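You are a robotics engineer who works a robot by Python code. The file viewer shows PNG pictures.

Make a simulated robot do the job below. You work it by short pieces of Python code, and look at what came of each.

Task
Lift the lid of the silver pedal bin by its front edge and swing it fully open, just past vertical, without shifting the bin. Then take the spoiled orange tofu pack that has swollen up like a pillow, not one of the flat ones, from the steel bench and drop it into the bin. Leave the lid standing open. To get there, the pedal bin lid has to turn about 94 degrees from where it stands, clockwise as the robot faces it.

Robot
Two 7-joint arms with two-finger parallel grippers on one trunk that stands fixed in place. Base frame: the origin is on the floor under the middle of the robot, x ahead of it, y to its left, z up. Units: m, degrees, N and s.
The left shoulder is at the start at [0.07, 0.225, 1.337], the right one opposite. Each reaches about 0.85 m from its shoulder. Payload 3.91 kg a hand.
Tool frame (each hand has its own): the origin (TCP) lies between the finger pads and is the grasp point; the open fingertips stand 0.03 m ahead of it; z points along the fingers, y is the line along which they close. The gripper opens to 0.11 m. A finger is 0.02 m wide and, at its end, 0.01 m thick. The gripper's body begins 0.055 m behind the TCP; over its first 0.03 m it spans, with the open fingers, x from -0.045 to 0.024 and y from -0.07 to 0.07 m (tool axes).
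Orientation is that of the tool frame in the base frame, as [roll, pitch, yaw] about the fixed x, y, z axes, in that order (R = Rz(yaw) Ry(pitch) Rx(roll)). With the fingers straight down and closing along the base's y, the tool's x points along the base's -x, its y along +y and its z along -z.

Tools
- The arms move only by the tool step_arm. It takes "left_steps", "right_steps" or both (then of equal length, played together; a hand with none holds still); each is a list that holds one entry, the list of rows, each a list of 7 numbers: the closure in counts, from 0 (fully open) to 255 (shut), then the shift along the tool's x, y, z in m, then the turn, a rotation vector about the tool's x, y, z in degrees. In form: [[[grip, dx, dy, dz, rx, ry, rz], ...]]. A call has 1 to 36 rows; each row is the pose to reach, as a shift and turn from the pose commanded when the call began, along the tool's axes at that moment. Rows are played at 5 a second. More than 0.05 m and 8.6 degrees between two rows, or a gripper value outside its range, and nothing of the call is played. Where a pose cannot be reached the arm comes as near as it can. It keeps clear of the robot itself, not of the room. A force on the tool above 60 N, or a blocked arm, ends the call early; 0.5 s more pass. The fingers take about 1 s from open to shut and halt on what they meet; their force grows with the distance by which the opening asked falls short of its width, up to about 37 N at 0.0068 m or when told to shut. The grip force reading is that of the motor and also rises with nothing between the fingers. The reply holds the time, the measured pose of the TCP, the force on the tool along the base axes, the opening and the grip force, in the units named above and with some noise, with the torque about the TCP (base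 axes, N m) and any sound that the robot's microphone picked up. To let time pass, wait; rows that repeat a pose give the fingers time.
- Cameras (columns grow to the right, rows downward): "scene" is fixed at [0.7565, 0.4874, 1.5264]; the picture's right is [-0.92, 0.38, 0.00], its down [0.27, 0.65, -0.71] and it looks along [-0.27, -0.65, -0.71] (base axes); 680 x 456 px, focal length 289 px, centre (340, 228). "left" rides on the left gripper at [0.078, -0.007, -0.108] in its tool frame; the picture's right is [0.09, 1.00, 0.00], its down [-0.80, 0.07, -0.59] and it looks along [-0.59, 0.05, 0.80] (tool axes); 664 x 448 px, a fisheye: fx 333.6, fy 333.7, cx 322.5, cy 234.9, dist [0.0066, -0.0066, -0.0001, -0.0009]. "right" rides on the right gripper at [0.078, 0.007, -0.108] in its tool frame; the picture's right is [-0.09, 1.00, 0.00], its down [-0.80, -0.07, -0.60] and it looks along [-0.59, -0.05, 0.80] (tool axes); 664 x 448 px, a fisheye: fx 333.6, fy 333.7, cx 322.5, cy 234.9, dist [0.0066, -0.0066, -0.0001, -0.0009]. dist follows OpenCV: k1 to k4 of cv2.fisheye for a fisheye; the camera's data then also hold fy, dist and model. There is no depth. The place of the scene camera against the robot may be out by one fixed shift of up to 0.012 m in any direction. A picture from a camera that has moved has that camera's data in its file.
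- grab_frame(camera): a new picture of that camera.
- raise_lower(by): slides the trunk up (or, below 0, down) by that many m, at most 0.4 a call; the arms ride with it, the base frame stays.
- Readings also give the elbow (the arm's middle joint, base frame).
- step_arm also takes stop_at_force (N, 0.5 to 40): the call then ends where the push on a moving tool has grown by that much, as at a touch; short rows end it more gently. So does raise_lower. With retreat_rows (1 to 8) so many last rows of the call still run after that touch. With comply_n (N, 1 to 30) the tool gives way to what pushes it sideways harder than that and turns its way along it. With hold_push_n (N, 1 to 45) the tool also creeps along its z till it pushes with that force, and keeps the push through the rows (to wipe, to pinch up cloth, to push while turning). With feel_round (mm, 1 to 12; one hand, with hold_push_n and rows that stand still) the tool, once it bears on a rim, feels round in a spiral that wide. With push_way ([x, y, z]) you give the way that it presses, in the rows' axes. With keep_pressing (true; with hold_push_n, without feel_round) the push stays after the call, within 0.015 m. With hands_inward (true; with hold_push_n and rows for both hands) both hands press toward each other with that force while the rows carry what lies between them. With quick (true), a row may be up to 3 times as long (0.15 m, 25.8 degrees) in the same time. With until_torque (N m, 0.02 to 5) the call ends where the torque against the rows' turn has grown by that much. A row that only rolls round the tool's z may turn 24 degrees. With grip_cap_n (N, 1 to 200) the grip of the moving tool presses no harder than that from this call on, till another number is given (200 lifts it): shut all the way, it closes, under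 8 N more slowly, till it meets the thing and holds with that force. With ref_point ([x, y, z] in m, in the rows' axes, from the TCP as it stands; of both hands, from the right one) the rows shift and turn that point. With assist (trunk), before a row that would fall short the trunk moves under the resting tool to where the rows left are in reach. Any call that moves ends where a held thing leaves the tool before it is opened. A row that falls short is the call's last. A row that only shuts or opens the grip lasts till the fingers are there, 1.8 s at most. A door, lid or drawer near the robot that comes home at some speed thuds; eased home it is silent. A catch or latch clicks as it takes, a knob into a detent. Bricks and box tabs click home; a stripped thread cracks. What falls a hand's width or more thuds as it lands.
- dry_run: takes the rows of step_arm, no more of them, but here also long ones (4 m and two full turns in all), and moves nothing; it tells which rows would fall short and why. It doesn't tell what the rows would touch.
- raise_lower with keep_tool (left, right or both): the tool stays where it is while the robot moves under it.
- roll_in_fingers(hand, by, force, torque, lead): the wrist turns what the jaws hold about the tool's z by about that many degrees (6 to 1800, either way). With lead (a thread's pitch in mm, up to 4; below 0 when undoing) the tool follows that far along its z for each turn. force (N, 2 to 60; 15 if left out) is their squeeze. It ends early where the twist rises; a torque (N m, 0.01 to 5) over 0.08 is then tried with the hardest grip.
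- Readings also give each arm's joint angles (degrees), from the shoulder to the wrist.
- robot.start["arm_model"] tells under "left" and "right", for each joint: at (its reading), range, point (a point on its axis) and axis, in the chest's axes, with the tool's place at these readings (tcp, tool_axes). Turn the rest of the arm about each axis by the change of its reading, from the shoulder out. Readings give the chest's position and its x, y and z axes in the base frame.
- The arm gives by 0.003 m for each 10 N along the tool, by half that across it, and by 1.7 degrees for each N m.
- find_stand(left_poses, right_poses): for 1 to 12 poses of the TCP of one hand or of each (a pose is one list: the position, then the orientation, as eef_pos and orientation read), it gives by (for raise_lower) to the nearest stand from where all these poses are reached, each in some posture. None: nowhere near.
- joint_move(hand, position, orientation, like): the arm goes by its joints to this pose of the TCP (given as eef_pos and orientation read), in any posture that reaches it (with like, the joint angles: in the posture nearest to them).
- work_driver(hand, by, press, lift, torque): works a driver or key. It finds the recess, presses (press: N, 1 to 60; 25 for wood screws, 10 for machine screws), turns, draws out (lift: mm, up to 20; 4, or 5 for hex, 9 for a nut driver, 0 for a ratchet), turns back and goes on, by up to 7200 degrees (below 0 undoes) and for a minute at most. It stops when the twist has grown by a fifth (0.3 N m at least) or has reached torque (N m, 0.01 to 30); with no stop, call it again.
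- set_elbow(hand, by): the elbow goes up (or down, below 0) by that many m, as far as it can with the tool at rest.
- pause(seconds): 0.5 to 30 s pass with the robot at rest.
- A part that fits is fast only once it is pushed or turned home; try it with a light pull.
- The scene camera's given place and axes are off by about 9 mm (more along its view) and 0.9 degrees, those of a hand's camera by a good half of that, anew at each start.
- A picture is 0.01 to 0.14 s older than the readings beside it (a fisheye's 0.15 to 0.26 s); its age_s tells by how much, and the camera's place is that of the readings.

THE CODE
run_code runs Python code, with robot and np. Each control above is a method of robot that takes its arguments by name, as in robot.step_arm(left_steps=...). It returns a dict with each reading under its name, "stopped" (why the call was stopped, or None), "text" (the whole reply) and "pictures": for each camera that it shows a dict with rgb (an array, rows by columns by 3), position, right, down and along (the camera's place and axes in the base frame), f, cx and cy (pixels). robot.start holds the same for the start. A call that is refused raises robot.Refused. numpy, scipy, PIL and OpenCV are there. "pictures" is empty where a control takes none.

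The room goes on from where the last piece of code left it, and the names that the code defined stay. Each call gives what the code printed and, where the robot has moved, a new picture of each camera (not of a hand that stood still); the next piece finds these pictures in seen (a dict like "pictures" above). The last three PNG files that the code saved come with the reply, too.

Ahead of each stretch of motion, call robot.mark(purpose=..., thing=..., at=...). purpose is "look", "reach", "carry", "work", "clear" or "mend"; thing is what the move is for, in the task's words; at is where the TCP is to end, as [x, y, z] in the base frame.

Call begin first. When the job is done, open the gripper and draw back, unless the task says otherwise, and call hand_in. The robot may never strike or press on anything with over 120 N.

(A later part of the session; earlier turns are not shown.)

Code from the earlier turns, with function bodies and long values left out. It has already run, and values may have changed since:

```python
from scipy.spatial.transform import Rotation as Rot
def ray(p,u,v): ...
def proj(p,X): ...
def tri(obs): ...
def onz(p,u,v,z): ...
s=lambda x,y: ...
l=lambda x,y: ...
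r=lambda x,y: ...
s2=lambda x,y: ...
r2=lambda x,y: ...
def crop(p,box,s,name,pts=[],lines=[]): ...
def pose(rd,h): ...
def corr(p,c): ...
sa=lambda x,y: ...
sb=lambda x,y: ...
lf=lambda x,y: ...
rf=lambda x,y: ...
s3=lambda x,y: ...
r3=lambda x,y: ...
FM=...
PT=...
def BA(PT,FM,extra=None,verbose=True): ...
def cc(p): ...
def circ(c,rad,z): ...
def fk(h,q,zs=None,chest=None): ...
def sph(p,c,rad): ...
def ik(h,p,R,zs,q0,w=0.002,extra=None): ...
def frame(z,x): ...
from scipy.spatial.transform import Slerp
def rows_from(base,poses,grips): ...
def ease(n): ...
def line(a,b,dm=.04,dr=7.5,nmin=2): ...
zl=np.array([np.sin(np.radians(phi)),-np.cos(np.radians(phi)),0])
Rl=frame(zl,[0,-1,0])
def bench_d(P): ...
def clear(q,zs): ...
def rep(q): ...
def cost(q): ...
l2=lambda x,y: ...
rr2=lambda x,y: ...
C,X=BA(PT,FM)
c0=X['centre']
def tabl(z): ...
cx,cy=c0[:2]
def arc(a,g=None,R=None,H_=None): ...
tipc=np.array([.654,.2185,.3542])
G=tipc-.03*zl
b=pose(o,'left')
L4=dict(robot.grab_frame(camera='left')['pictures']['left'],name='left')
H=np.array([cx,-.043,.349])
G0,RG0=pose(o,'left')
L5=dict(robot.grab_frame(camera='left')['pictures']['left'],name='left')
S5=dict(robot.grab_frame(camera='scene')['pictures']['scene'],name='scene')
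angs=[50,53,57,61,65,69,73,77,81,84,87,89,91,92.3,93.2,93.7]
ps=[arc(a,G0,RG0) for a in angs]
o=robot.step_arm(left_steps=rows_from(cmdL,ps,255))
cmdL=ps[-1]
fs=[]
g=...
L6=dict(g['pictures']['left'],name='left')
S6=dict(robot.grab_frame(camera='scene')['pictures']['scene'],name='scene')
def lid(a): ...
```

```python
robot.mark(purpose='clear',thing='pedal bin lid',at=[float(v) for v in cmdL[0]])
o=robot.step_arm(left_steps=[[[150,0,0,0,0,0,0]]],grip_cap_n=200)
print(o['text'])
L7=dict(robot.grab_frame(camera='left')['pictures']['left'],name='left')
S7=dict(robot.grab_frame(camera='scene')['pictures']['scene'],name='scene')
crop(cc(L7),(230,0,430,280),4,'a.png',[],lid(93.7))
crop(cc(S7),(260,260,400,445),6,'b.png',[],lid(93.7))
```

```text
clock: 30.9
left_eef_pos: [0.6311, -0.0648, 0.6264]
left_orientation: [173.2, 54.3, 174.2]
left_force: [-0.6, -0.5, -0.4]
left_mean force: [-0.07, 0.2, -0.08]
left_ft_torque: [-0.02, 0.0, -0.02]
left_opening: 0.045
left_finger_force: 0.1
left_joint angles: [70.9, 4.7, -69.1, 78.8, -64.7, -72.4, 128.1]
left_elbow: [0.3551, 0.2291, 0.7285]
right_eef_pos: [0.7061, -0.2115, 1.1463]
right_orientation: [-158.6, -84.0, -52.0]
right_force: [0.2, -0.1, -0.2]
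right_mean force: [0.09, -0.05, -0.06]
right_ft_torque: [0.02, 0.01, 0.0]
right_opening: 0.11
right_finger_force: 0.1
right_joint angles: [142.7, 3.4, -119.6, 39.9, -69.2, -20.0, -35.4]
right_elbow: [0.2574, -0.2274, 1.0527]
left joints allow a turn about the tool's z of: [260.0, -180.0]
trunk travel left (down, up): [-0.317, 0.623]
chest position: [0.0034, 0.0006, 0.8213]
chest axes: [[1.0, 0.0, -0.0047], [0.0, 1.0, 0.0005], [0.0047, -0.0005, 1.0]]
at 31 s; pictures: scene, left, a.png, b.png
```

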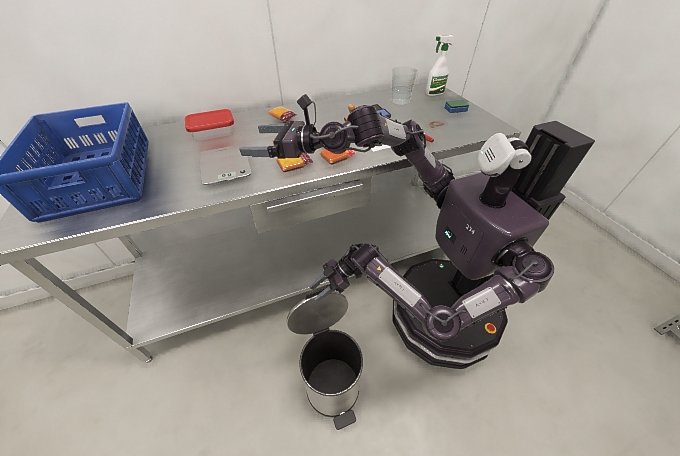

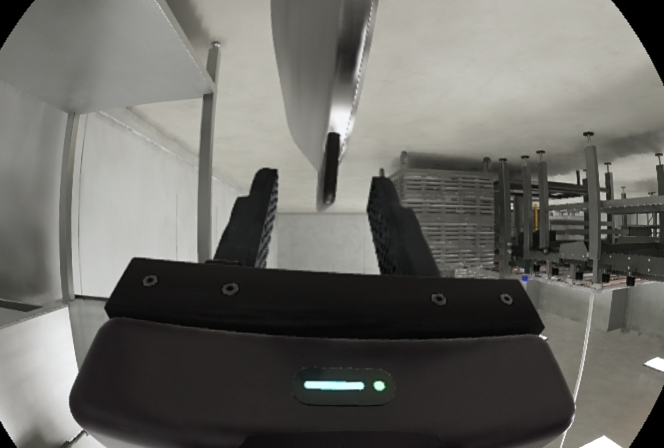

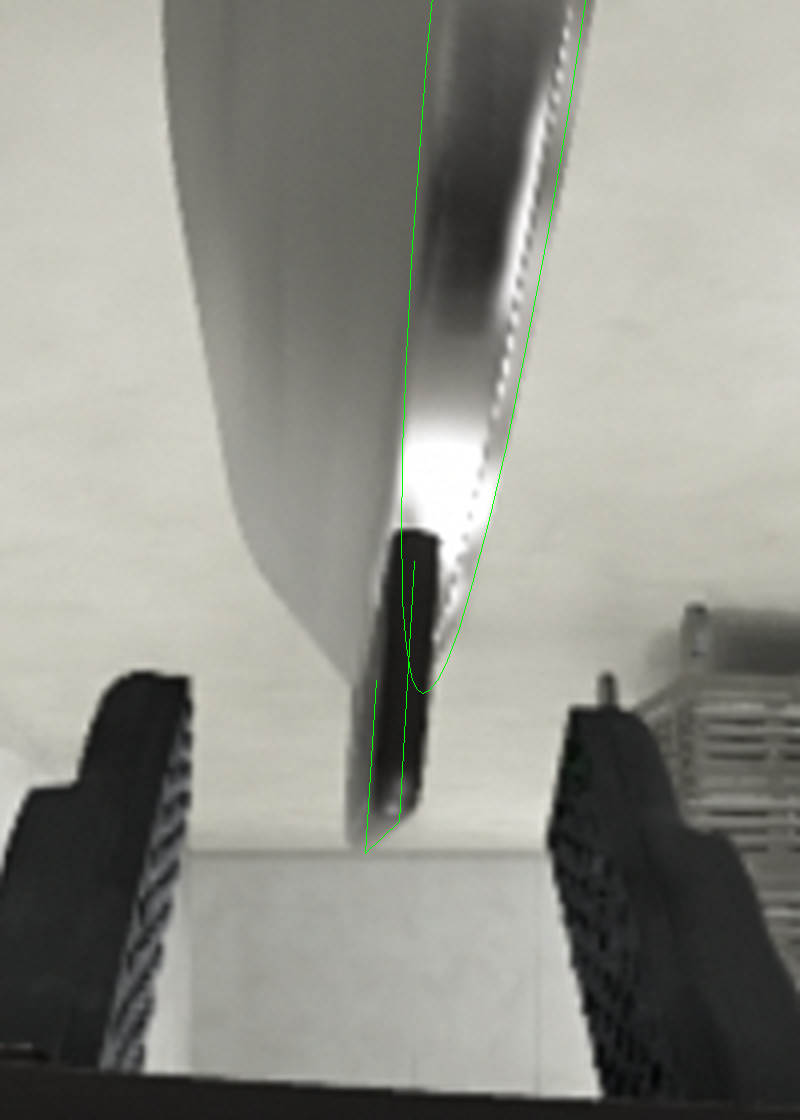

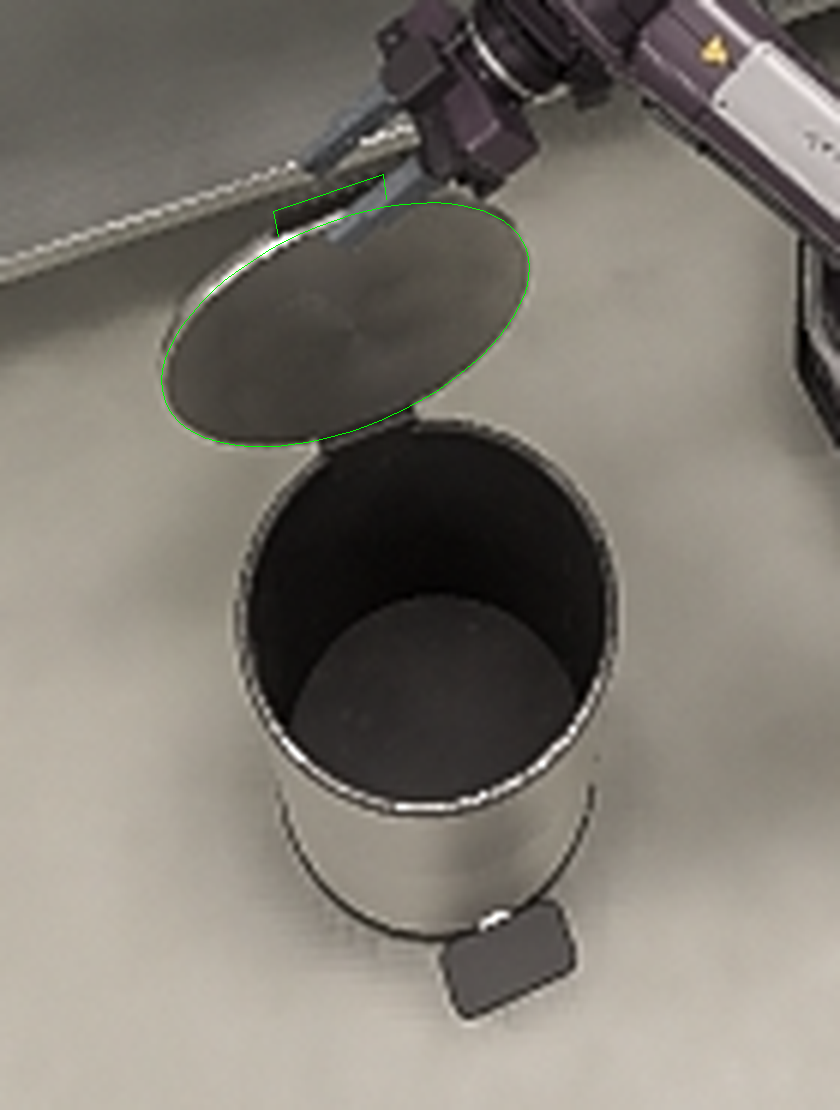

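```python
from scipy.interpolate import CubicSpline, PchipInterpolator
from scipy.spatial.transform import RotationSpline
def path(wps,dm=.04,dr=7.5):
    seg=[max(np.linalg.norm(b_[0]-a_[0])/dm,np.degrees((a_[1].inv()*b_[1]).magnitude())/dr) for a_,b_ in zip(wps,wps[1:])]
    T=np.concatenate([[0],np.cumsum(seg)])
    sp=PchipInterpolator(T,np.array([w[0] for w in wps])); sl=Slerp(T,Rot.concatenate([w[1] for w in wps]))
    tt=np.linspace(0,T[-1],600); P=sp(tt); Rs=sl(np.clip(tt,0,T[-1]))
    c=np.maximum(np.linalg.norm(np.diff(P,axis=0),axis=1)/dm,np.degrees((Rs[:-1].inv()*Rs[1:]).magnitude())/dr); c=np.concatenate([[0],np.cumsum(c)])
    n=int(np.ceil(c[-1]+2)); w=np.ones(n); w[[0,-1]]=.35
    if n>3: w[[1,-2]]=.7
    u=np.cumsum(w)/w.sum()*c[-1]; ts=np.clip(np.interp(u,c,tt),0,T[-1])
    return [(sp(t),sl(t)) for t in ts]
p,R=cmdL
Rend=Rot.from_euler('z',25,degrees=True)*R
ps=path([cmdL,(p+[-.04,0,.05],R),(p+[-.06,.12,.07],R),(np.array([.56,.42,.66]),Rend)])
rw=rows_from(cmdL,ps,[150,150,150]+list(np.round(np.linspace(140,0,len(ps)-3))))
d=robot.dry_run(left_steps=rw)['text']; print(len(ps),d)
if 'every row' in d:
    robot.mark(purpose='clear',thing='pedal bin lid',at=[.56,.42,.66])
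    o=robot.step_arm(left_steps=rw); cmdL=ps[-1]; print(o['stopped'],o['right_elbow'])
    if o['stopped'] is None:
        robot.mark(purpose='reach',thing='swollen orange tofu pack',at=[.537,-.835,.93])
        o=robot.raise_lower(by=.31); print(o['text'])
```

```text
16 every row is in reach
None [0.2614, -0.224, 1.0535]
clock: 39.5
left_eef_pos: [0.5596, 0.4206, 0.9702]
left_orientation: [172.8, 54.3, -160.9]
left_force: [0.3, -0.2, 0.0]
left_ft_torque: [0.01, 0.0, -0.01]
left_opening: 0.1099
left_finger_force: 0.1
left_joint angles: [16.0, 28.5, 18.9, 115.2, -64.2, -77.6, 75.4]
left_elbow: [0.158, 0.3735, 0.8866]
right_eef_pos: [0.7077, -0.2082, 1.457]
right_orientation: [-159.1, -84.1, -51.3]
right_force: [0.2, -0.5, 0.0]
right_ft_torque: [-0.02, 0.0, 0.03]
right_opening: 0.11
right_finger_force: 0.1
right_joint angles: [142.7, 3.6, -119.5, 40.4, -69.3, -20.2, -35.2]
right_elbow: [0.2594, -0.2272, 1.3656]
trunk travel left (down, up): [-0.627, 0.313]
chest position: [0.0047, 0.0019, 1.1314]
chest axes: [[1.0, 0.0, -0.0043], [0.0, 1.0, -0.0012], [0.0043, 0.0012, 1.0]]
at 40 s; pictures: scene, right, left
```

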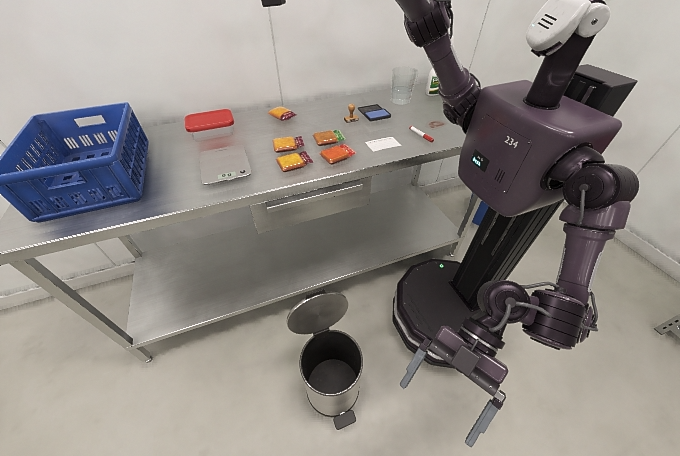

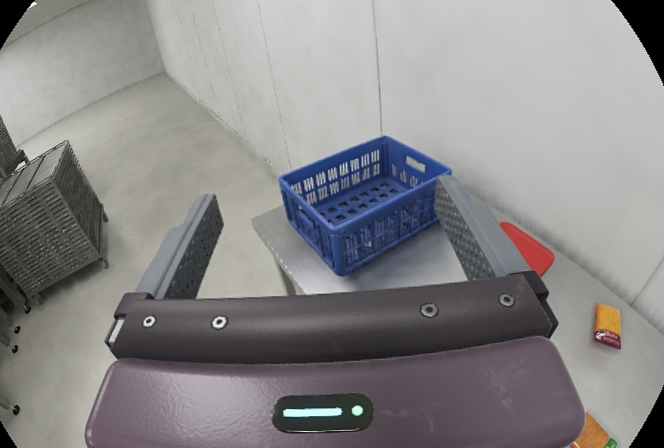

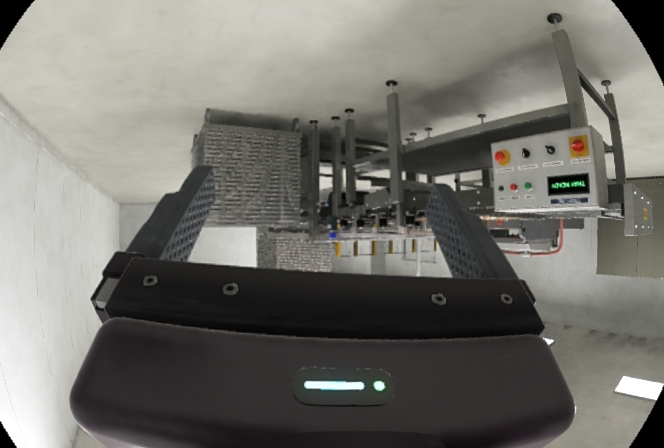

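```python
R4=dict(robot.grab_frame(camera='right')['pictures']['right'],name='right')
S8=dict(seen['scene'],name='scene')
c4=X['c1']+X['c3']-X['c2']
crop(cc(R4),(575,290,645,360),12,'a.png',[X['c1'],X['c2'],X['c3'],c4])
crop(cc(S8),(255,95,310,130),18,'b.png',[X['c1'],X['c2'],X['c3'],c4])
crop(cc(S8),(240,50,480,190),5,'c.png')
for nm,uv in dict(stamp=(351,121),cup=(402,100),back=(262,106)).items(): print(nm,onz(cc(S8),*uv,.9))
```

```text
stamp [ 0.2561 -0.6869  0.9   ]
cup [-0.0766 -0.8032  0.9   ]
back [ 0.6042 -1.0021  0.9   ]
at 40 s; pictures: a.png, b.png, c.png
```

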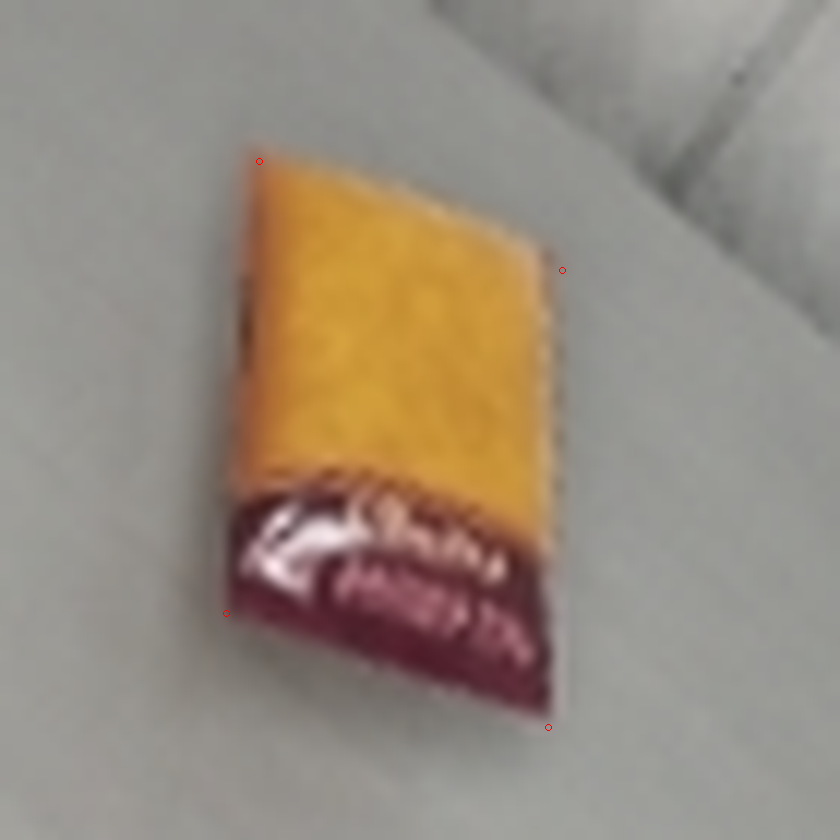

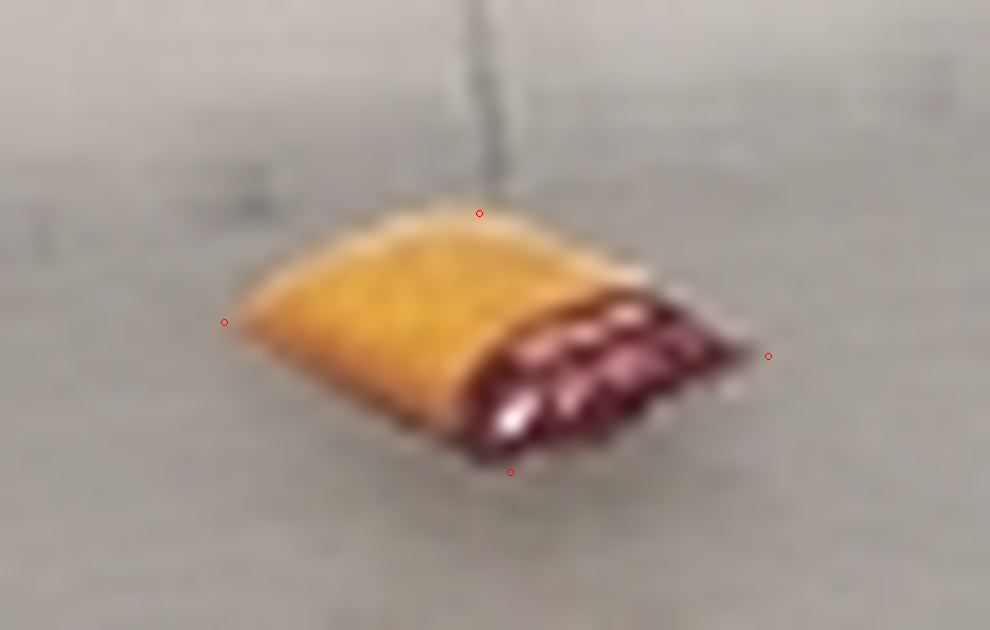

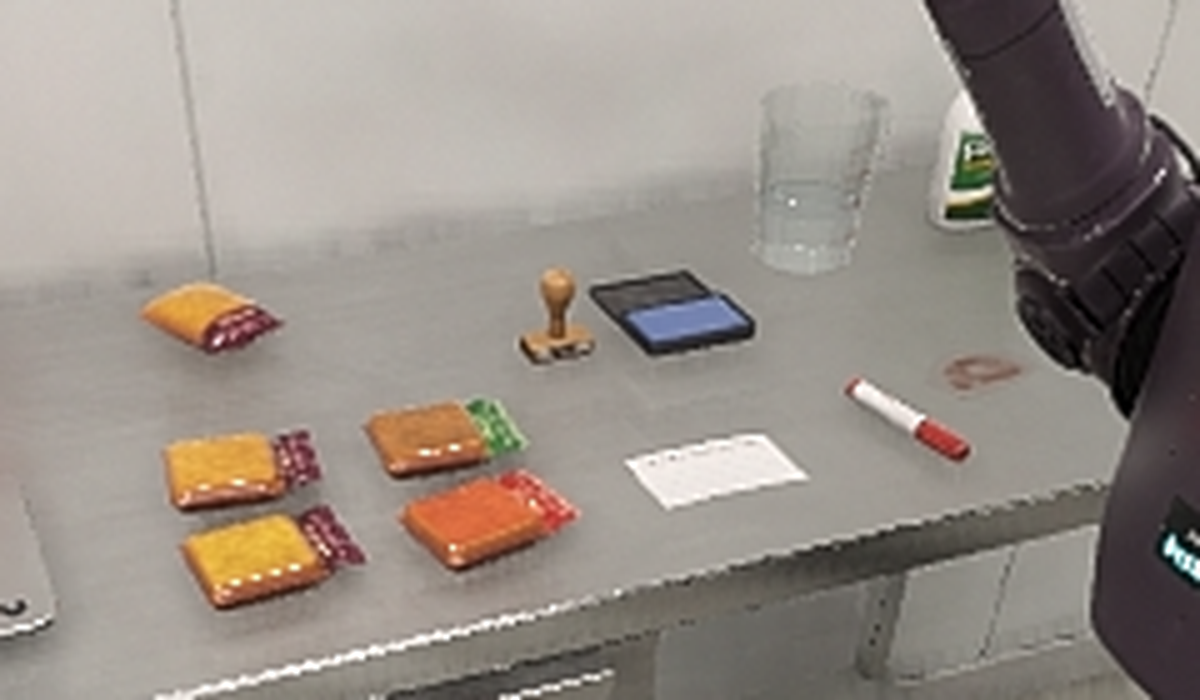

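```python
pk=(X['c1']+X['c3'])/2; pk[2]=.93
ax=np.array([.42,-.907,0]);ax/=np.linalg.norm(ax)
tilt=45
zg=ax*np.sin(np.radians(tilt))+np.array([0,0,-np.cos(np.radians(tilt))]); Rg=frame(zg,[0,0,1])
preR=pk-.085*zg+[0,0,.02]
b=pose(o,'right')
mid=np.array([.61,-.55,1.25]); sl=Slerp([0,1],Rot.concatenate([b[1],Rg]))
ps=path([b,(mid,sl(.55)),(preR,Rg)],dm=.045)
d=robot.dry_run(right_steps=rows_from(b,ps+line(ps[-1],(pk,Rg)),0))['text']; print(len(ps),d)
if 'every row' in d:
    robot.mark(purpose='reach',thing='swollen orange tofu pack',at=[float(v) for v in pk])
    o=robot.step_arm(right_steps=rows_from(b,ps,0)); cmdR=ps[-1]; print(o['text'])
    R5=dict(robot.grab_frame(camera='right')['pictures']['right'],name='right')
    crop(cc(R5),(200,60,460,280),4.5,'a.png',[X['c1'],X['c2'],X['c3'],c4])
```

```text
19 every row is in reach
clock: 43.9
left_eef_pos: [0.5575, 0.4196, 0.9732]
left_orientation: [172.7, 54.3, -161.0]
left_force: [-0.2, 0.3, 0.6]
left_ft_torque: [0.01, 0.0, 0.01]
left_opening: 0.1099
left_finger_force: 0.0
left_joint angles: [16.1, 28.4, 19.0, 115.1, -64.2, -77.6, 75.4]
left_elbow: [0.1597, 0.3747, 0.8853]
right_eef_pos: [0.5109, -0.782, 1.0066]
right_orientation: [-179.8, -45.1, -65.5]
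right_force: [0.3, -0.7, -0.6]
right_ft_torque: [0.0, 0.02, 0.0]
right_opening: 0.11
right_finger_force: 0.1
right_joint angles: [124.6, 73.4, -125.1, 53.6, -59.7, -21.4, -51.9]
right_elbow: [0.1592, -0.5065, 1.1798]
right joints allow a turn about the tool's z of: [240.0, -120.0]
trunk travel left (down, up): [-0.627, 0.313]
chest position: [0.0041, -0.0005, 1.1316]
chest axes: [[1.0, 0.0, -0.0034], [0.0, 1.0, 0.0012], [0.0034, -0.0012, 1.0]]
at 44 s; pictures: scene, right, a.png
```

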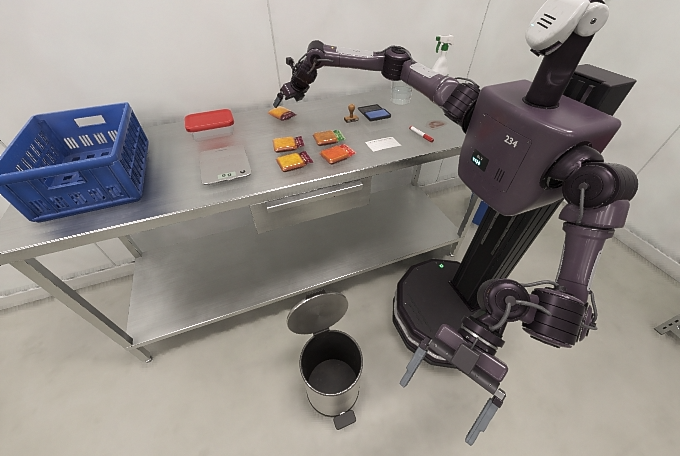

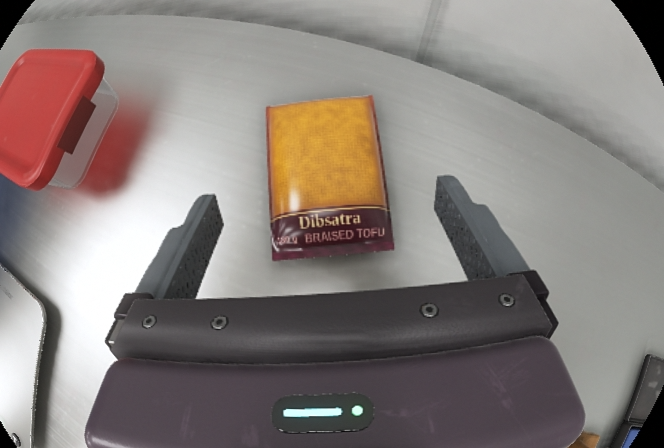

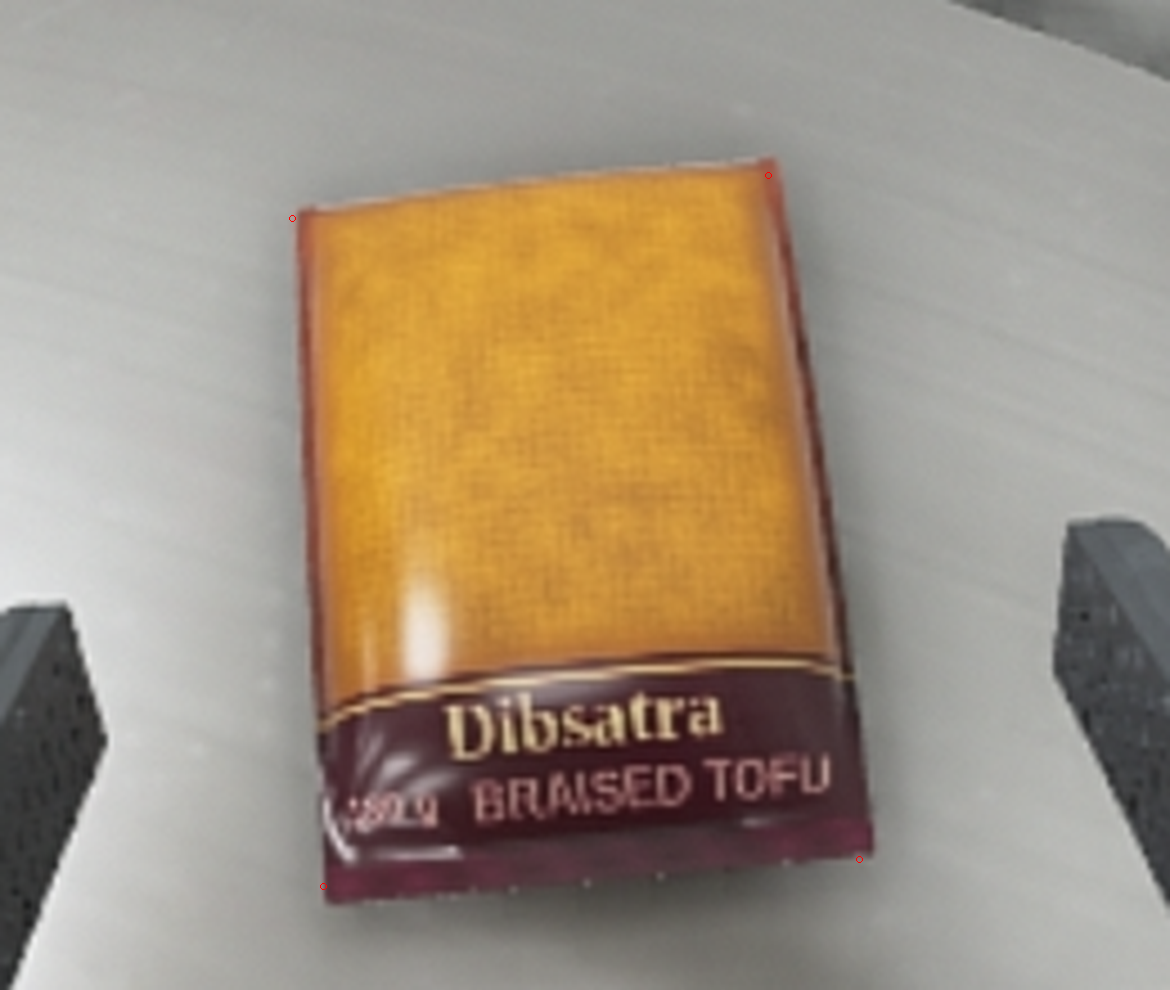

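```python
r5=lambda x,y:(R5,200+x/4.5,60+y/4.5)
r4=lambda x,y:(R4,575+x/12,290+y/12)
PT['c1']+=[r5(874,853),r4(551,722)];PT['c2']+=[r5(326,905),r4(226,617)];PT['c3']+=[r5(296,208),r4(250,148)]
PT['c4']=[r5(776,156),r4(555,252)]
PT['c2']=PT['c2'][1:]
C,X=BA(PT,FM)
cs=np.array([X[k] for k in('c1','c2','c3','c4')]); print(cs.mean(0),np.linalg.norm(cs[0]-cs[1]),np.linalg.norm(cs[2]-cs[1]))
a_=cs[2]+cs[3]-cs[0]-cs[1]; print(a_/np.linalg.norm(a_))
```

```text
cost 19.958532038511496 90 max 1.9090926817772433 [0.0096 0.0556 0.03  ]
scene [-0.8964 -1.0958 -0.5964] [-0.0084  0.0069  0.0132]
left [-0.1116  0.1633  0.3461] [-0.0032  0.0005 -0.0069]
right [ 0.2332 -0.1175  0.2471] [-0.001  -0.0022 -0.0061]
centre [0.6514 0.0817 0.3884] [0.0025 0.0017 0.005 ] [(-0.0, -0.1), (0.1, 0.3), (-0.1, -0.4)]
tab- [0.6172 0.226  0.3547] [0.0026 0.001  0.0018] [(0.2, 0.2), (0.5, 0.4), (-0.4, -0.0), (0.0, -0.2)]
tab+ [0.6857 0.2254 0.355 ] [0.0027 0.001  0.0016] [(-0.3, -0.3), (-0.2, 0.1), (0.2, -0.6), (0.0, 0.3)]
h- [ 0.6149 -0.0457  0.3446] [0.0026 0.002  0.0056] [(0.2, 0.1), (-0.3, -0.6), (0.1, 0.8)]
h+ [ 0.6855 -0.0452  0.3465] [0.0027 0.002  0.0055] [(0.0, 0.0), (-0.0, -0.2), (-0.0, 0.3)]
c1 [ 0.4731 -0.8016  0.9175] [0.0007 0.0009 0.0022] [(1.1, 0.2), (-0.5, -0.3), (0.0, -0.4), (-0.5, -0.2), (0.2, 0.2)]
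c2 [ 0.5484 -0.7648  0.9166] [0.0008 0.0008 0.0022] [(0.3, -0.4), (-0.4, -1.1), (0.1, 0.1), (0.2, 0.2)]
c3 [ 0.6008 -0.8742  0.9171] [0.001  0.0014 0.0024] [(-0.4, 0.3), (0.0, 0.6), (0.3, -0.2), (0.2, 0.2), (0.6, 0.3)]
f1 [ 0.5248 -0.4067  0.9152] [0.0013 0.0019 0.0034] [(0.5, 0.1), (-0.1, 0.4)]
f2 [ 0.6432 -0.3997  0.9101] [0.0016 0.0018 0.003 ] [(-0.8, -0.4), (0.3, -0.8)]
f3 [ 0.6397 -0.542   0.9098] [0.0017 0.0032 0.0037] [(-0.9, -0.5), (0.3, -0.9)]
f4 [ 0.4667 -0.382   0.908 ] [0.0013 0.0018 0.0035] [(-0.6, -0.1), (0.1, -0.5)]
f5 [ 0.5296 -0.4903  0.9152] [0.0013 0.0028 0.0039] [(0.2, 0.1), (-0.0, 0.2)]
f6 [ 0.649  -0.4824  0.9115] [0.0017 0.0025 0.0034] [(0.2, 0.1), (-0.1, 0.2)]
f7 [ 0.484  -0.463   0.9092] [0.0012 0.0023 0.0036] [(-0.4, -0.2), (-0.3, -0.1), (-0.3, 0.4)]
f8 [ 0.4639 -0.6103  0.9096] [0.0014 0.0045 0.0046] [(0.3, -0.1), (-0.3, 0.2), (-0.4, 0.3)]
f9 [ 0.5118 -0.609   0.9162] [0.0012 0.0042 0.0043] [(-0.1, 0.0), (-0.2, 0.2), (-0.0, 0.3)]
btn [ 0.7758 -0.44    0.9183] [0.002  0.0021 0.0028] [(0.3, 0.2), (-0.2, 0.4)]
disp [ 0.8311 -0.4414  0.9162] [0.0021 0.0022 0.0027] [(0.2, 0.1), (-0.1, 0.2)]
c4 [ 0.5255 -0.9117  0.916 ] [0.0011 0.0045 0.0069] [(-0.1, -0.1), (0.2, 0.5)]
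[ 0.537  -0.8381  0.9168] 0.08377333991306328 0.12126423417848226
[ 0.4307 -0.9025 -0.0039]
at 44 s; pictures: none, as the robot has not moved
```

```python
ax=a_*[1,1,0];ax/=np.linalg.norm(ax)
zg=ax*np.sin(np.radians(tilt))+np.array([0,0,-np.cos(np.radians(tilt))]); Rg=frame(zg,[0,0,1])
gp=cs.mean(0)-.013*ax; gp[2]=.9335
b=pose(o,'right')
ps=line(b,(gp,Rg),dm=.02)
robot.mark(purpose='reach',thing='swollen orange tofu pack',at=[float(v) for v in gp])
o=robot.step_arm(right_steps=rows_from(b,ps,0)); print(o['stopped'],o['right_eef_pos'],o['right_force'],gp)
if o['stopped'] is None and np.linalg.norm(o['right_force'])<5 and np.linalg.norm(o['right_eef_pos']-gp)<.005:
    o=robot.step_arm(right_steps=[[[255,0,0,0,0,0,0]]],grip_cap_n=14); print(o['text'])
```

```text
None [0.5325, -0.8261, 0.9346] [0.3, 0.1, 0.0] [ 0.5314 -0.8263  0.9335]
clock: 51.8
left_eef_pos: [0.5576, 0.4195, 0.9732]
left_orientation: [172.7, 54.3, -161.0]
left_force: [-0.5, -0.3, 0.7]
left_mean force: [0.24, -0.01, 0.0]
left_ft_torque: [0.0, 0.02, -0.02]
left_opening: 0.1099
left_finger_force: 0.1
left_joint angles: [16.4, 28.0, 19.2, 115.1, -64.7, -77.9, 75.3]
left_elbow: [0.162, 0.371, 0.8858]
right_eef_pos: [0.5319, -0.8264, 0.9352]
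right_orientation: [179.9, -44.9, -64.4]
right_force: [-0.3, 0.2, 1.7]
right_mean force: [-0.03, 0.03, 0.35]
right_ft_torque: [-0.01, -0.02, 0.02]
right_opening: 0.051
right_finger_force: 7.8
right_joint angles: [101.3, 62.9, -120.5, 30.5, -46.6, -6.0, -53.4]
right_elbow: [0.2223, -0.4813, 1.1507]
right joints allow a turn about the tool's z of: [360.0, -130.0]
trunk travel left (down, up): [-0.627, 0.313]
chest position: [0.0037, -0.0028, 1.1314]
chest axes: [[1.0, 0.0, -0.0035], [0.0, 1.0, 0.001], [0.0035, -0.001, 1.0]]
at 52 s; pictures: scene, right
```

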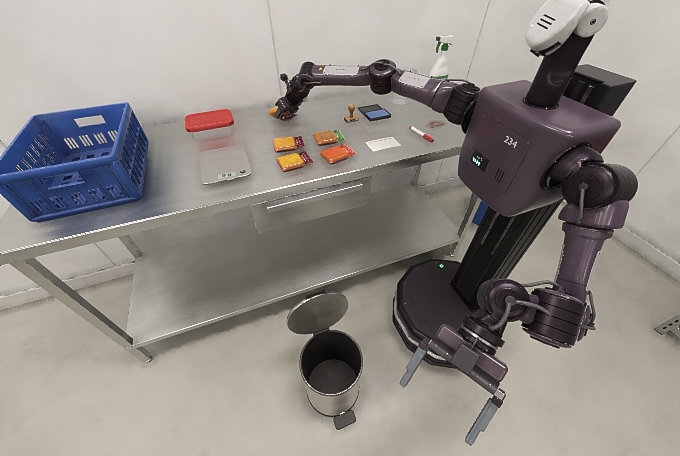

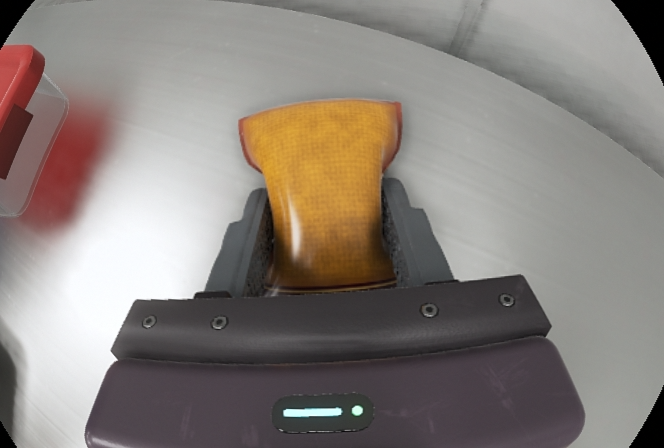

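```python
dp=np.array([.638,.087,.405])
robot.mark(purpose='carry',thing='swollen orange tofu pack',at=[float(v) for v in dp])
b=pose(o,'right')
ps=path([b,(b[0]+[0,0,.03]-.004*ax,Rg),(b[0]+[0,0,.095]-.05*ax,Rg)],dm=.025)
o=robot.step_arm(right_steps=rows_from(b,ps,255),grip_cap_n=9); print(o['text'])
```

```text
clock: 53.7
left_eef_pos: [0.5578, 0.4192, 0.9733]
left_orientation: [172.6, 54.3, -160.9]
left_force: [0.0, 0.4, -0.1]
left_ft_torque: [0.01, -0.01, 0.02]
left_opening: 0.1099
left_finger_force: 0.1
left_joint angles: [16.4, 28.0, 19.2, 115.0, -64.6, -77.8, 75.2]
left_elbow: [0.162, 0.371, 0.8858]
right_eef_pos: [0.5106, -0.781, 1.0302]
right_orientation: [179.9, -44.8, -64.5]
right_force: [-0.1, -0.6, -2.3]
right_ft_torque: [0.0, -0.01, -0.03]
right_opening: 0.0505
right_finger_force: 6.1
right_joint angles: [124.5, 73.4, -118.7, 52.3, -63.5, -23.6, -55.7]
right_elbow: [0.1639, -0.5093, 1.1831]
right joints allow a turn about the tool's z of: [240.0, -120.0]
trunk travel left (down, up): [-0.627, 0.313]
chest position: [0.0038, -0.0034, 1.1313]
chest axes: [[1.0, 0.0, -0.0036], [0.0, 1.0, 0.0015], [0.0036, -0.0015, 1.0]]
at 54 s; pictures: scene, right
```

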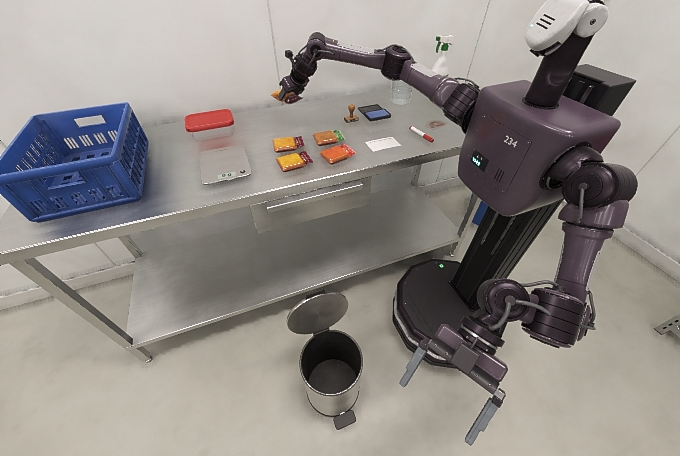

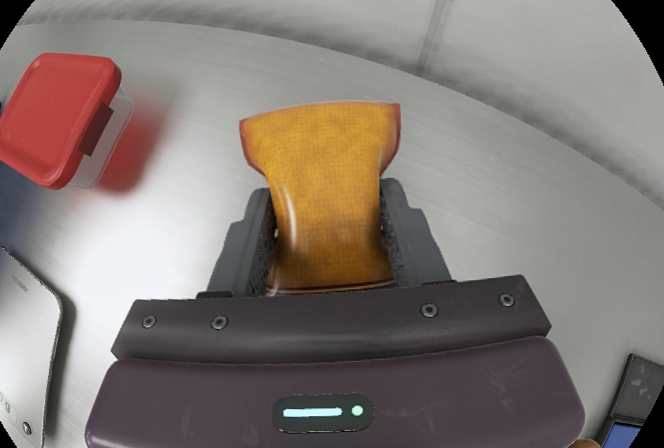

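```python
def Ryaw(yaw,t=45):
    a=np.radians(yaw);t=np.radians(t); return frame([np.cos(a)*np.sin(t),np.sin(a)*np.sin(t),-np.cos(t)],[0,0,1])
b=pose(o,'right')
DZ2=.25
ps=path([b,(np.array([.60,-.52,1.04]),Ryaw(-42)),(np.array([.64,-.22,1.01]),Ryaw(-14)),(np.array([.64,.03,.83]),Ryaw(6)),(dp+[0,0,DZ2],Ryaw(8))],dm=.042)
rw=rows_from(b,ps,255)
d=robot.dry_run(right_steps=rw)['text']; print(len(ps),d)
q=np.array(o['right_joint angles'])
for p,R in ps[2::3]+[ps[-1]]:
    q,e,er,pts=ik('right',p,R,1.1313,q); print(p.round(2),q.round(0),round(e,3),pts[3].round(2),clear(q,1.1313).round(2))
if 'every row' in d:
    o=robot.step_arm(right_steps=rw,grip_cap_n=12); cmdR=ps[-1]; print(o['text'])
    print(np.min([clear(o['right_joint angles'],z) for z in np.linspace(.87,1.13,20)],0))
```

```text
28 every row is in reach
[ 0.54 -0.7   1.04] [ 125.   73. -117.   64.  -67.  -26.  -49.] 0.0 [ 0.16 -0.51  1.18] [0.19 0.23 0.19 0.12]
[ 0.58 -0.59  1.04] [ 124.   69. -116.   79.  -71.  -26.  -40.] 0.0 [ 0.18 -0.5   1.19] [0.19 0.24 0.19 0.12]
[ 0.61 -0.46  1.04] [ 122.   62. -114.   90.  -73.  -25.  -32.] 0.0 [ 0.21 -0.48  1.21] [0.19 0.26 0.19 0.12]
[ 0.63 -0.34  1.03] [ 119.   52. -111.   95.  -72.  -24.  -26.] 0.0 [ 0.25 -0.45  1.22] [0.19 0.27 0.18 0.11]
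[ 0.64 -0.22  1.01] [ 115.   40. -109.   97.  -69.  -24.  -23.] 0.0 [ 0.29 -0.41  1.23] [0.19 0.27 0.19 0.09]
[ 0.64 -0.11  0.96] [ 108.   26. -109.   93.  -64.  -27.  -20.] 0.0 [ 0.33 -0.34  1.21] [0.19 0.25 0.23 0.15]
[ 0.64 -0.01  0.88] [  99.   13. -112.   84.  -55.  -31.  -23.] 0.0 [ 0.36 -0.27  1.17] [0.19 0.22 0.27 0.23]
[0.64 0.06 0.78] [  88.   -0. -119.   68.  -41.  -32.  -30.] 0.0 [ 0.37 -0.21  1.11] [0.18 0.19 0.3  0.29]
[0.64 0.09 0.67] [  72.  -12. -127.   45.  -29.  -28.  -37.] 0.0 [ 0.34 -0.15  1.03] [0.16 0.17 0.32 0.31]
[0.64 0.09 0.66] [  70.  -14. -128.   40.  -27.  -27.  -38.] 0.0 [ 0.34 -0.14  1.02] [0.16 0.17 0.32 0.32]
clock: 60.6
left_eef_pos: [0.5598, 0.42, 0.9716]
left_orientation: [172.8, 54.4, -160.7]
left_force: [0.3, -0.1, -0.3]
left_ft_torque: [-0.02, -0.03, 0.0]
left_opening: 0.1099
left_finger_force: 0.0
left_joint angles: [16.2, 28.2, 19.1, 115.3, -64.5, -77.9, 75.4]
left_elbow: [0.1618, 0.3743, 0.8857]
right_eef_pos: [0.6365, 0.0885, 0.6537]
right_orientation: [-179.9, -45.2, 8.2]
right_force: [-0.8, 0.3, -1.6]
right_ft_torque: [-0.03, 0.04, 0.05]
right_opening: 0.0336
right_finger_force: 9.5
right_joint angles: [68.0, -9.8, -120.7, 43.9, -25.2, -32.0, -46.1]
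right_elbow: [0.3364, -0.1543, 1.0134]
right joints allow a turn about the tool's z of: [180.0, -150.0]
trunk travel left (down, up): [-0.627, 0.313]
chest position: [0.0052, 0.0017, 1.1314]
chest axes: [[1.0, 0.0, -0.0044], [0.0, 1.0, -0.0019], [0.0044, 0.0019, 1.0]]
[0.0352 0.1132 0.3107 0.3164]
at 61 s; pictures: scene, right
```

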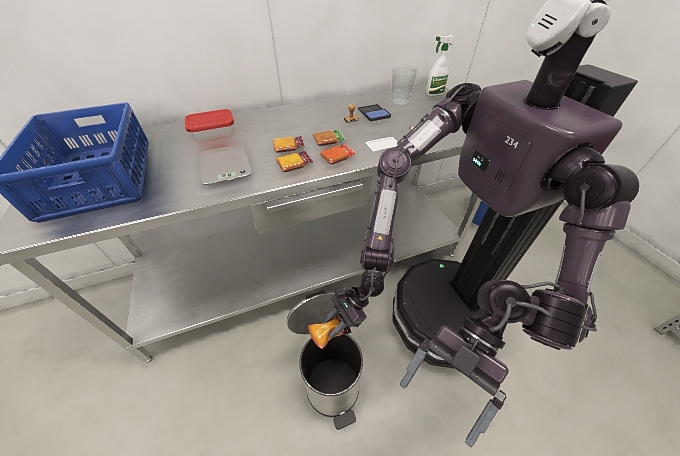

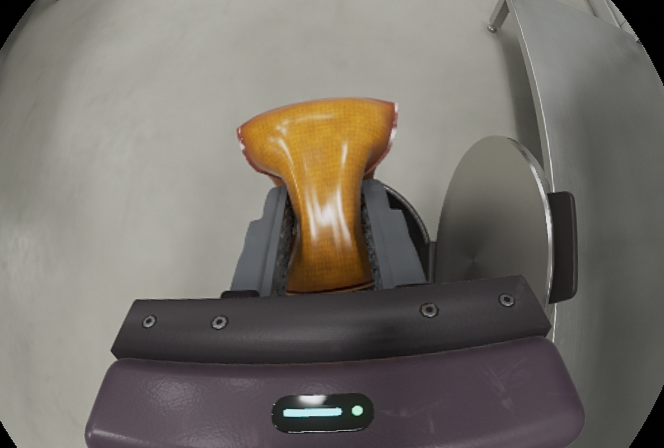

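```python
o=robot.raise_lower(by=-.25); print(o['text'])
S9=dict(robot.grab_frame(camera='scene')['pictures']['scene'],name='scene')
crop(cc(S9),(260,260,400,445),6,'b.png',[],lid(93.7))
```

```text
clock: 64.6
left_eef_pos: [0.5583, 0.4206, 0.7219]
left_orientation: [172.9, 54.4, -160.7]
left_force: [-0.3, -0.3, -0.3]
left_ft_torque: [0.01, 0.02, 0.02]
left_opening: 0.1099
left_finger_force: 0.0
left_joint angles: [16.3, 28.0, 19.0, 115.2, -64.0, -78.0, 74.9]
left_elbow: [0.1645, 0.3724, 0.6354]
right_eef_pos: [0.6356, 0.088, 0.4046]
right_orientation: [179.5, -45.3, 8.6]
right_force: [0.8, -0.2, -1.6]
right_ft_torque: [0.02, 0.01, -0.01]
right_opening: 0.0327
right_finger_force: 9.5
right_joint angles: [67.9, -10.0, -120.7, 43.7, -25.4, -32.2, -46.2]
right_elbow: [0.3385, -0.1573, 0.7609]
trunk travel left (down, up): [-0.377, 0.563]
chest position: [0.003, 0.0009, 0.8813]
chest axes: [[1.0, 0.0, -0.0044], [0.0, 1.0, -0.0019], [0.0044, 0.0019, 1.0]]
at 65 s; pictures: scene, right, left, b.png
```

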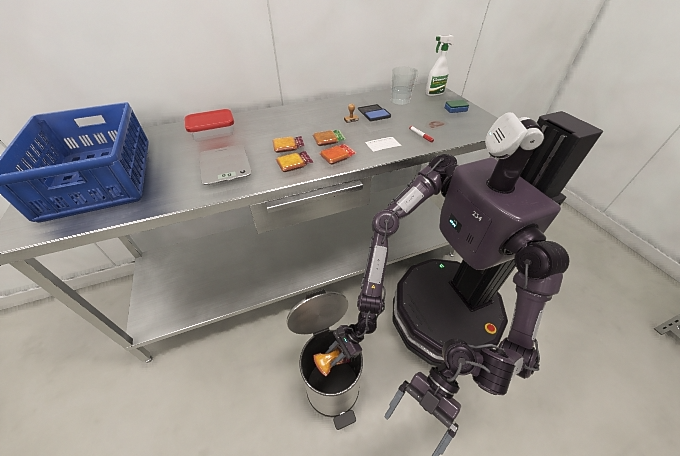

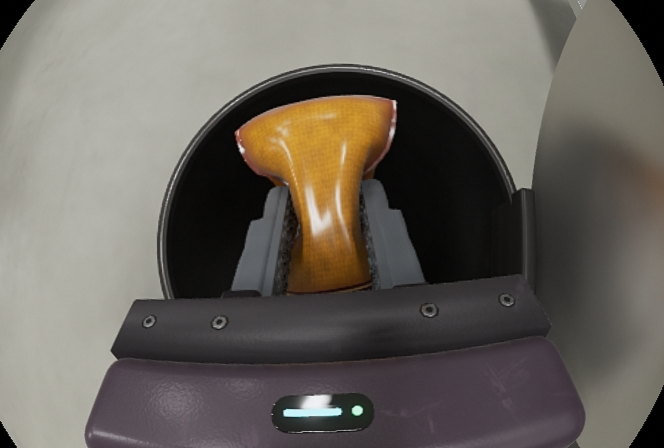

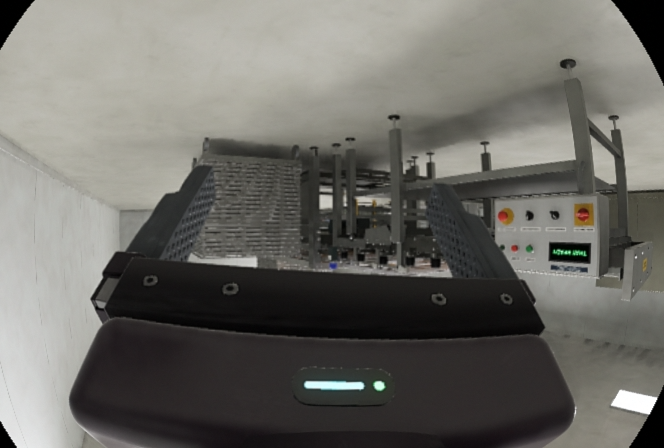

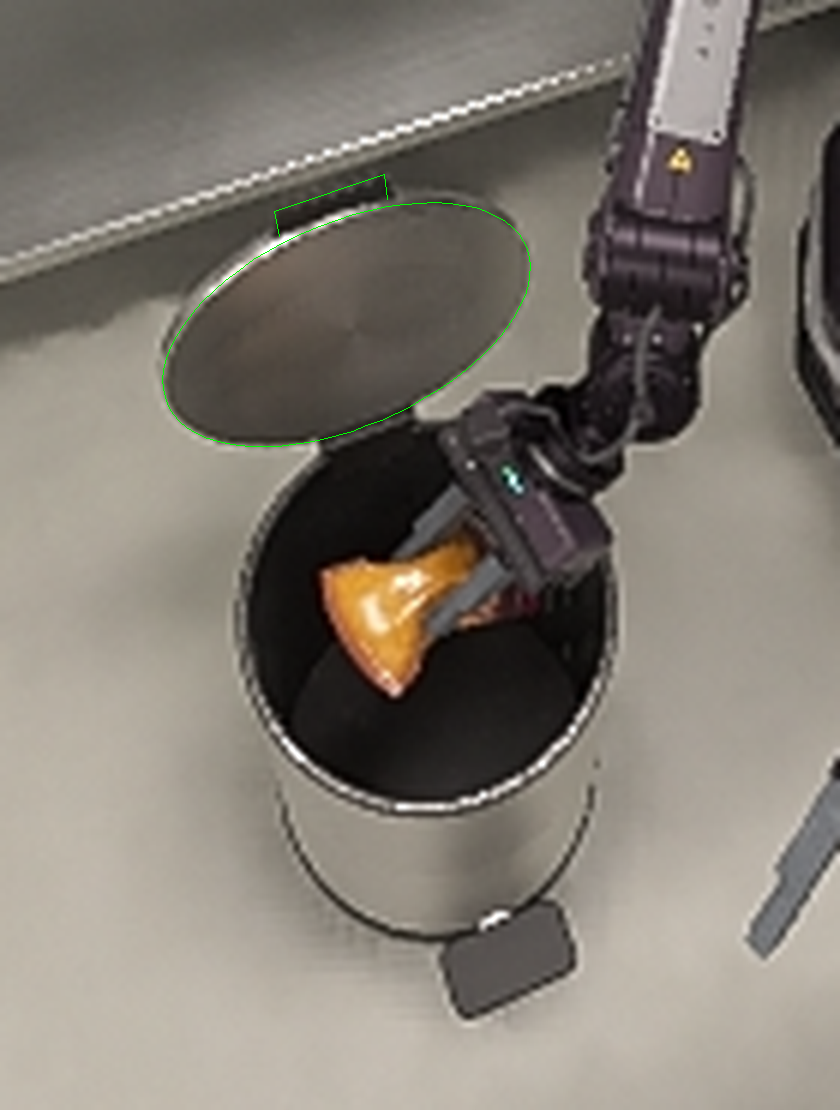

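```python
robot.mark(purpose='clear',thing='swollen orange tofu pack',at=[float(v) for v in o['right_eef_pos']])
o=robot.step_arm(right_steps=[[[0,0,0,0,0,0,0]]]); print(o['text'])
S10=dict(robot.grab_frame(camera='scene')['pictures']['scene'],name='scene')
crop(cc(S10),(260,260,400,445),6,'b.png',[],lid(93.7))
```

```text
clock: 65.7
left_eef_pos: [0.5582, 0.4206, 0.7218]
left_orientation: [172.8, 54.5, -160.9]
left_force: [0.0, -0.2, -0.3]
left_mean force: [0.12, 0.12, -0.18]
left_ft_torque: [0.0, -0.04, -0.01]
left_opening: 0.1099
left_finger_force: 0.0
left_joint angles: [16.2, 28.1, 18.9, 115.2, -63.9, -77.9, 74.9]
left_elbow: [0.1632, 0.3717, 0.6365]
right_eef_pos: [0.6356, 0.0882, 0.4042]
right_orientation: [179.8, -45.3, 8.4]
right_force: [-0.5, 0.0, 0.0]
right_mean force: [-0.02, -0.09, -0.39]
right_ft_torque: [0.03, 0.01, 0.02]
right_opening: 0.1095
right_finger_force: 0.0
right_joint angles: [67.8, -10.0, -120.6, 43.5, -25.2, -32.0, -46.3]
right_elbow: [0.3367, -0.1542, 0.7613]
right joints allow a turn about the tool's z of: [180.0, -150.0]
trunk travel left (down, up): [-0.377, 0.563]
chest position: [0.0028, 0.0008, 0.8813]
chest axes: [[1.0, 0.0, -0.0041], [0.0, 1.0, -0.0018], [0.0041, 0.0018, 1.0]]
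at 66 s; pictures: scene, right, b.png
```

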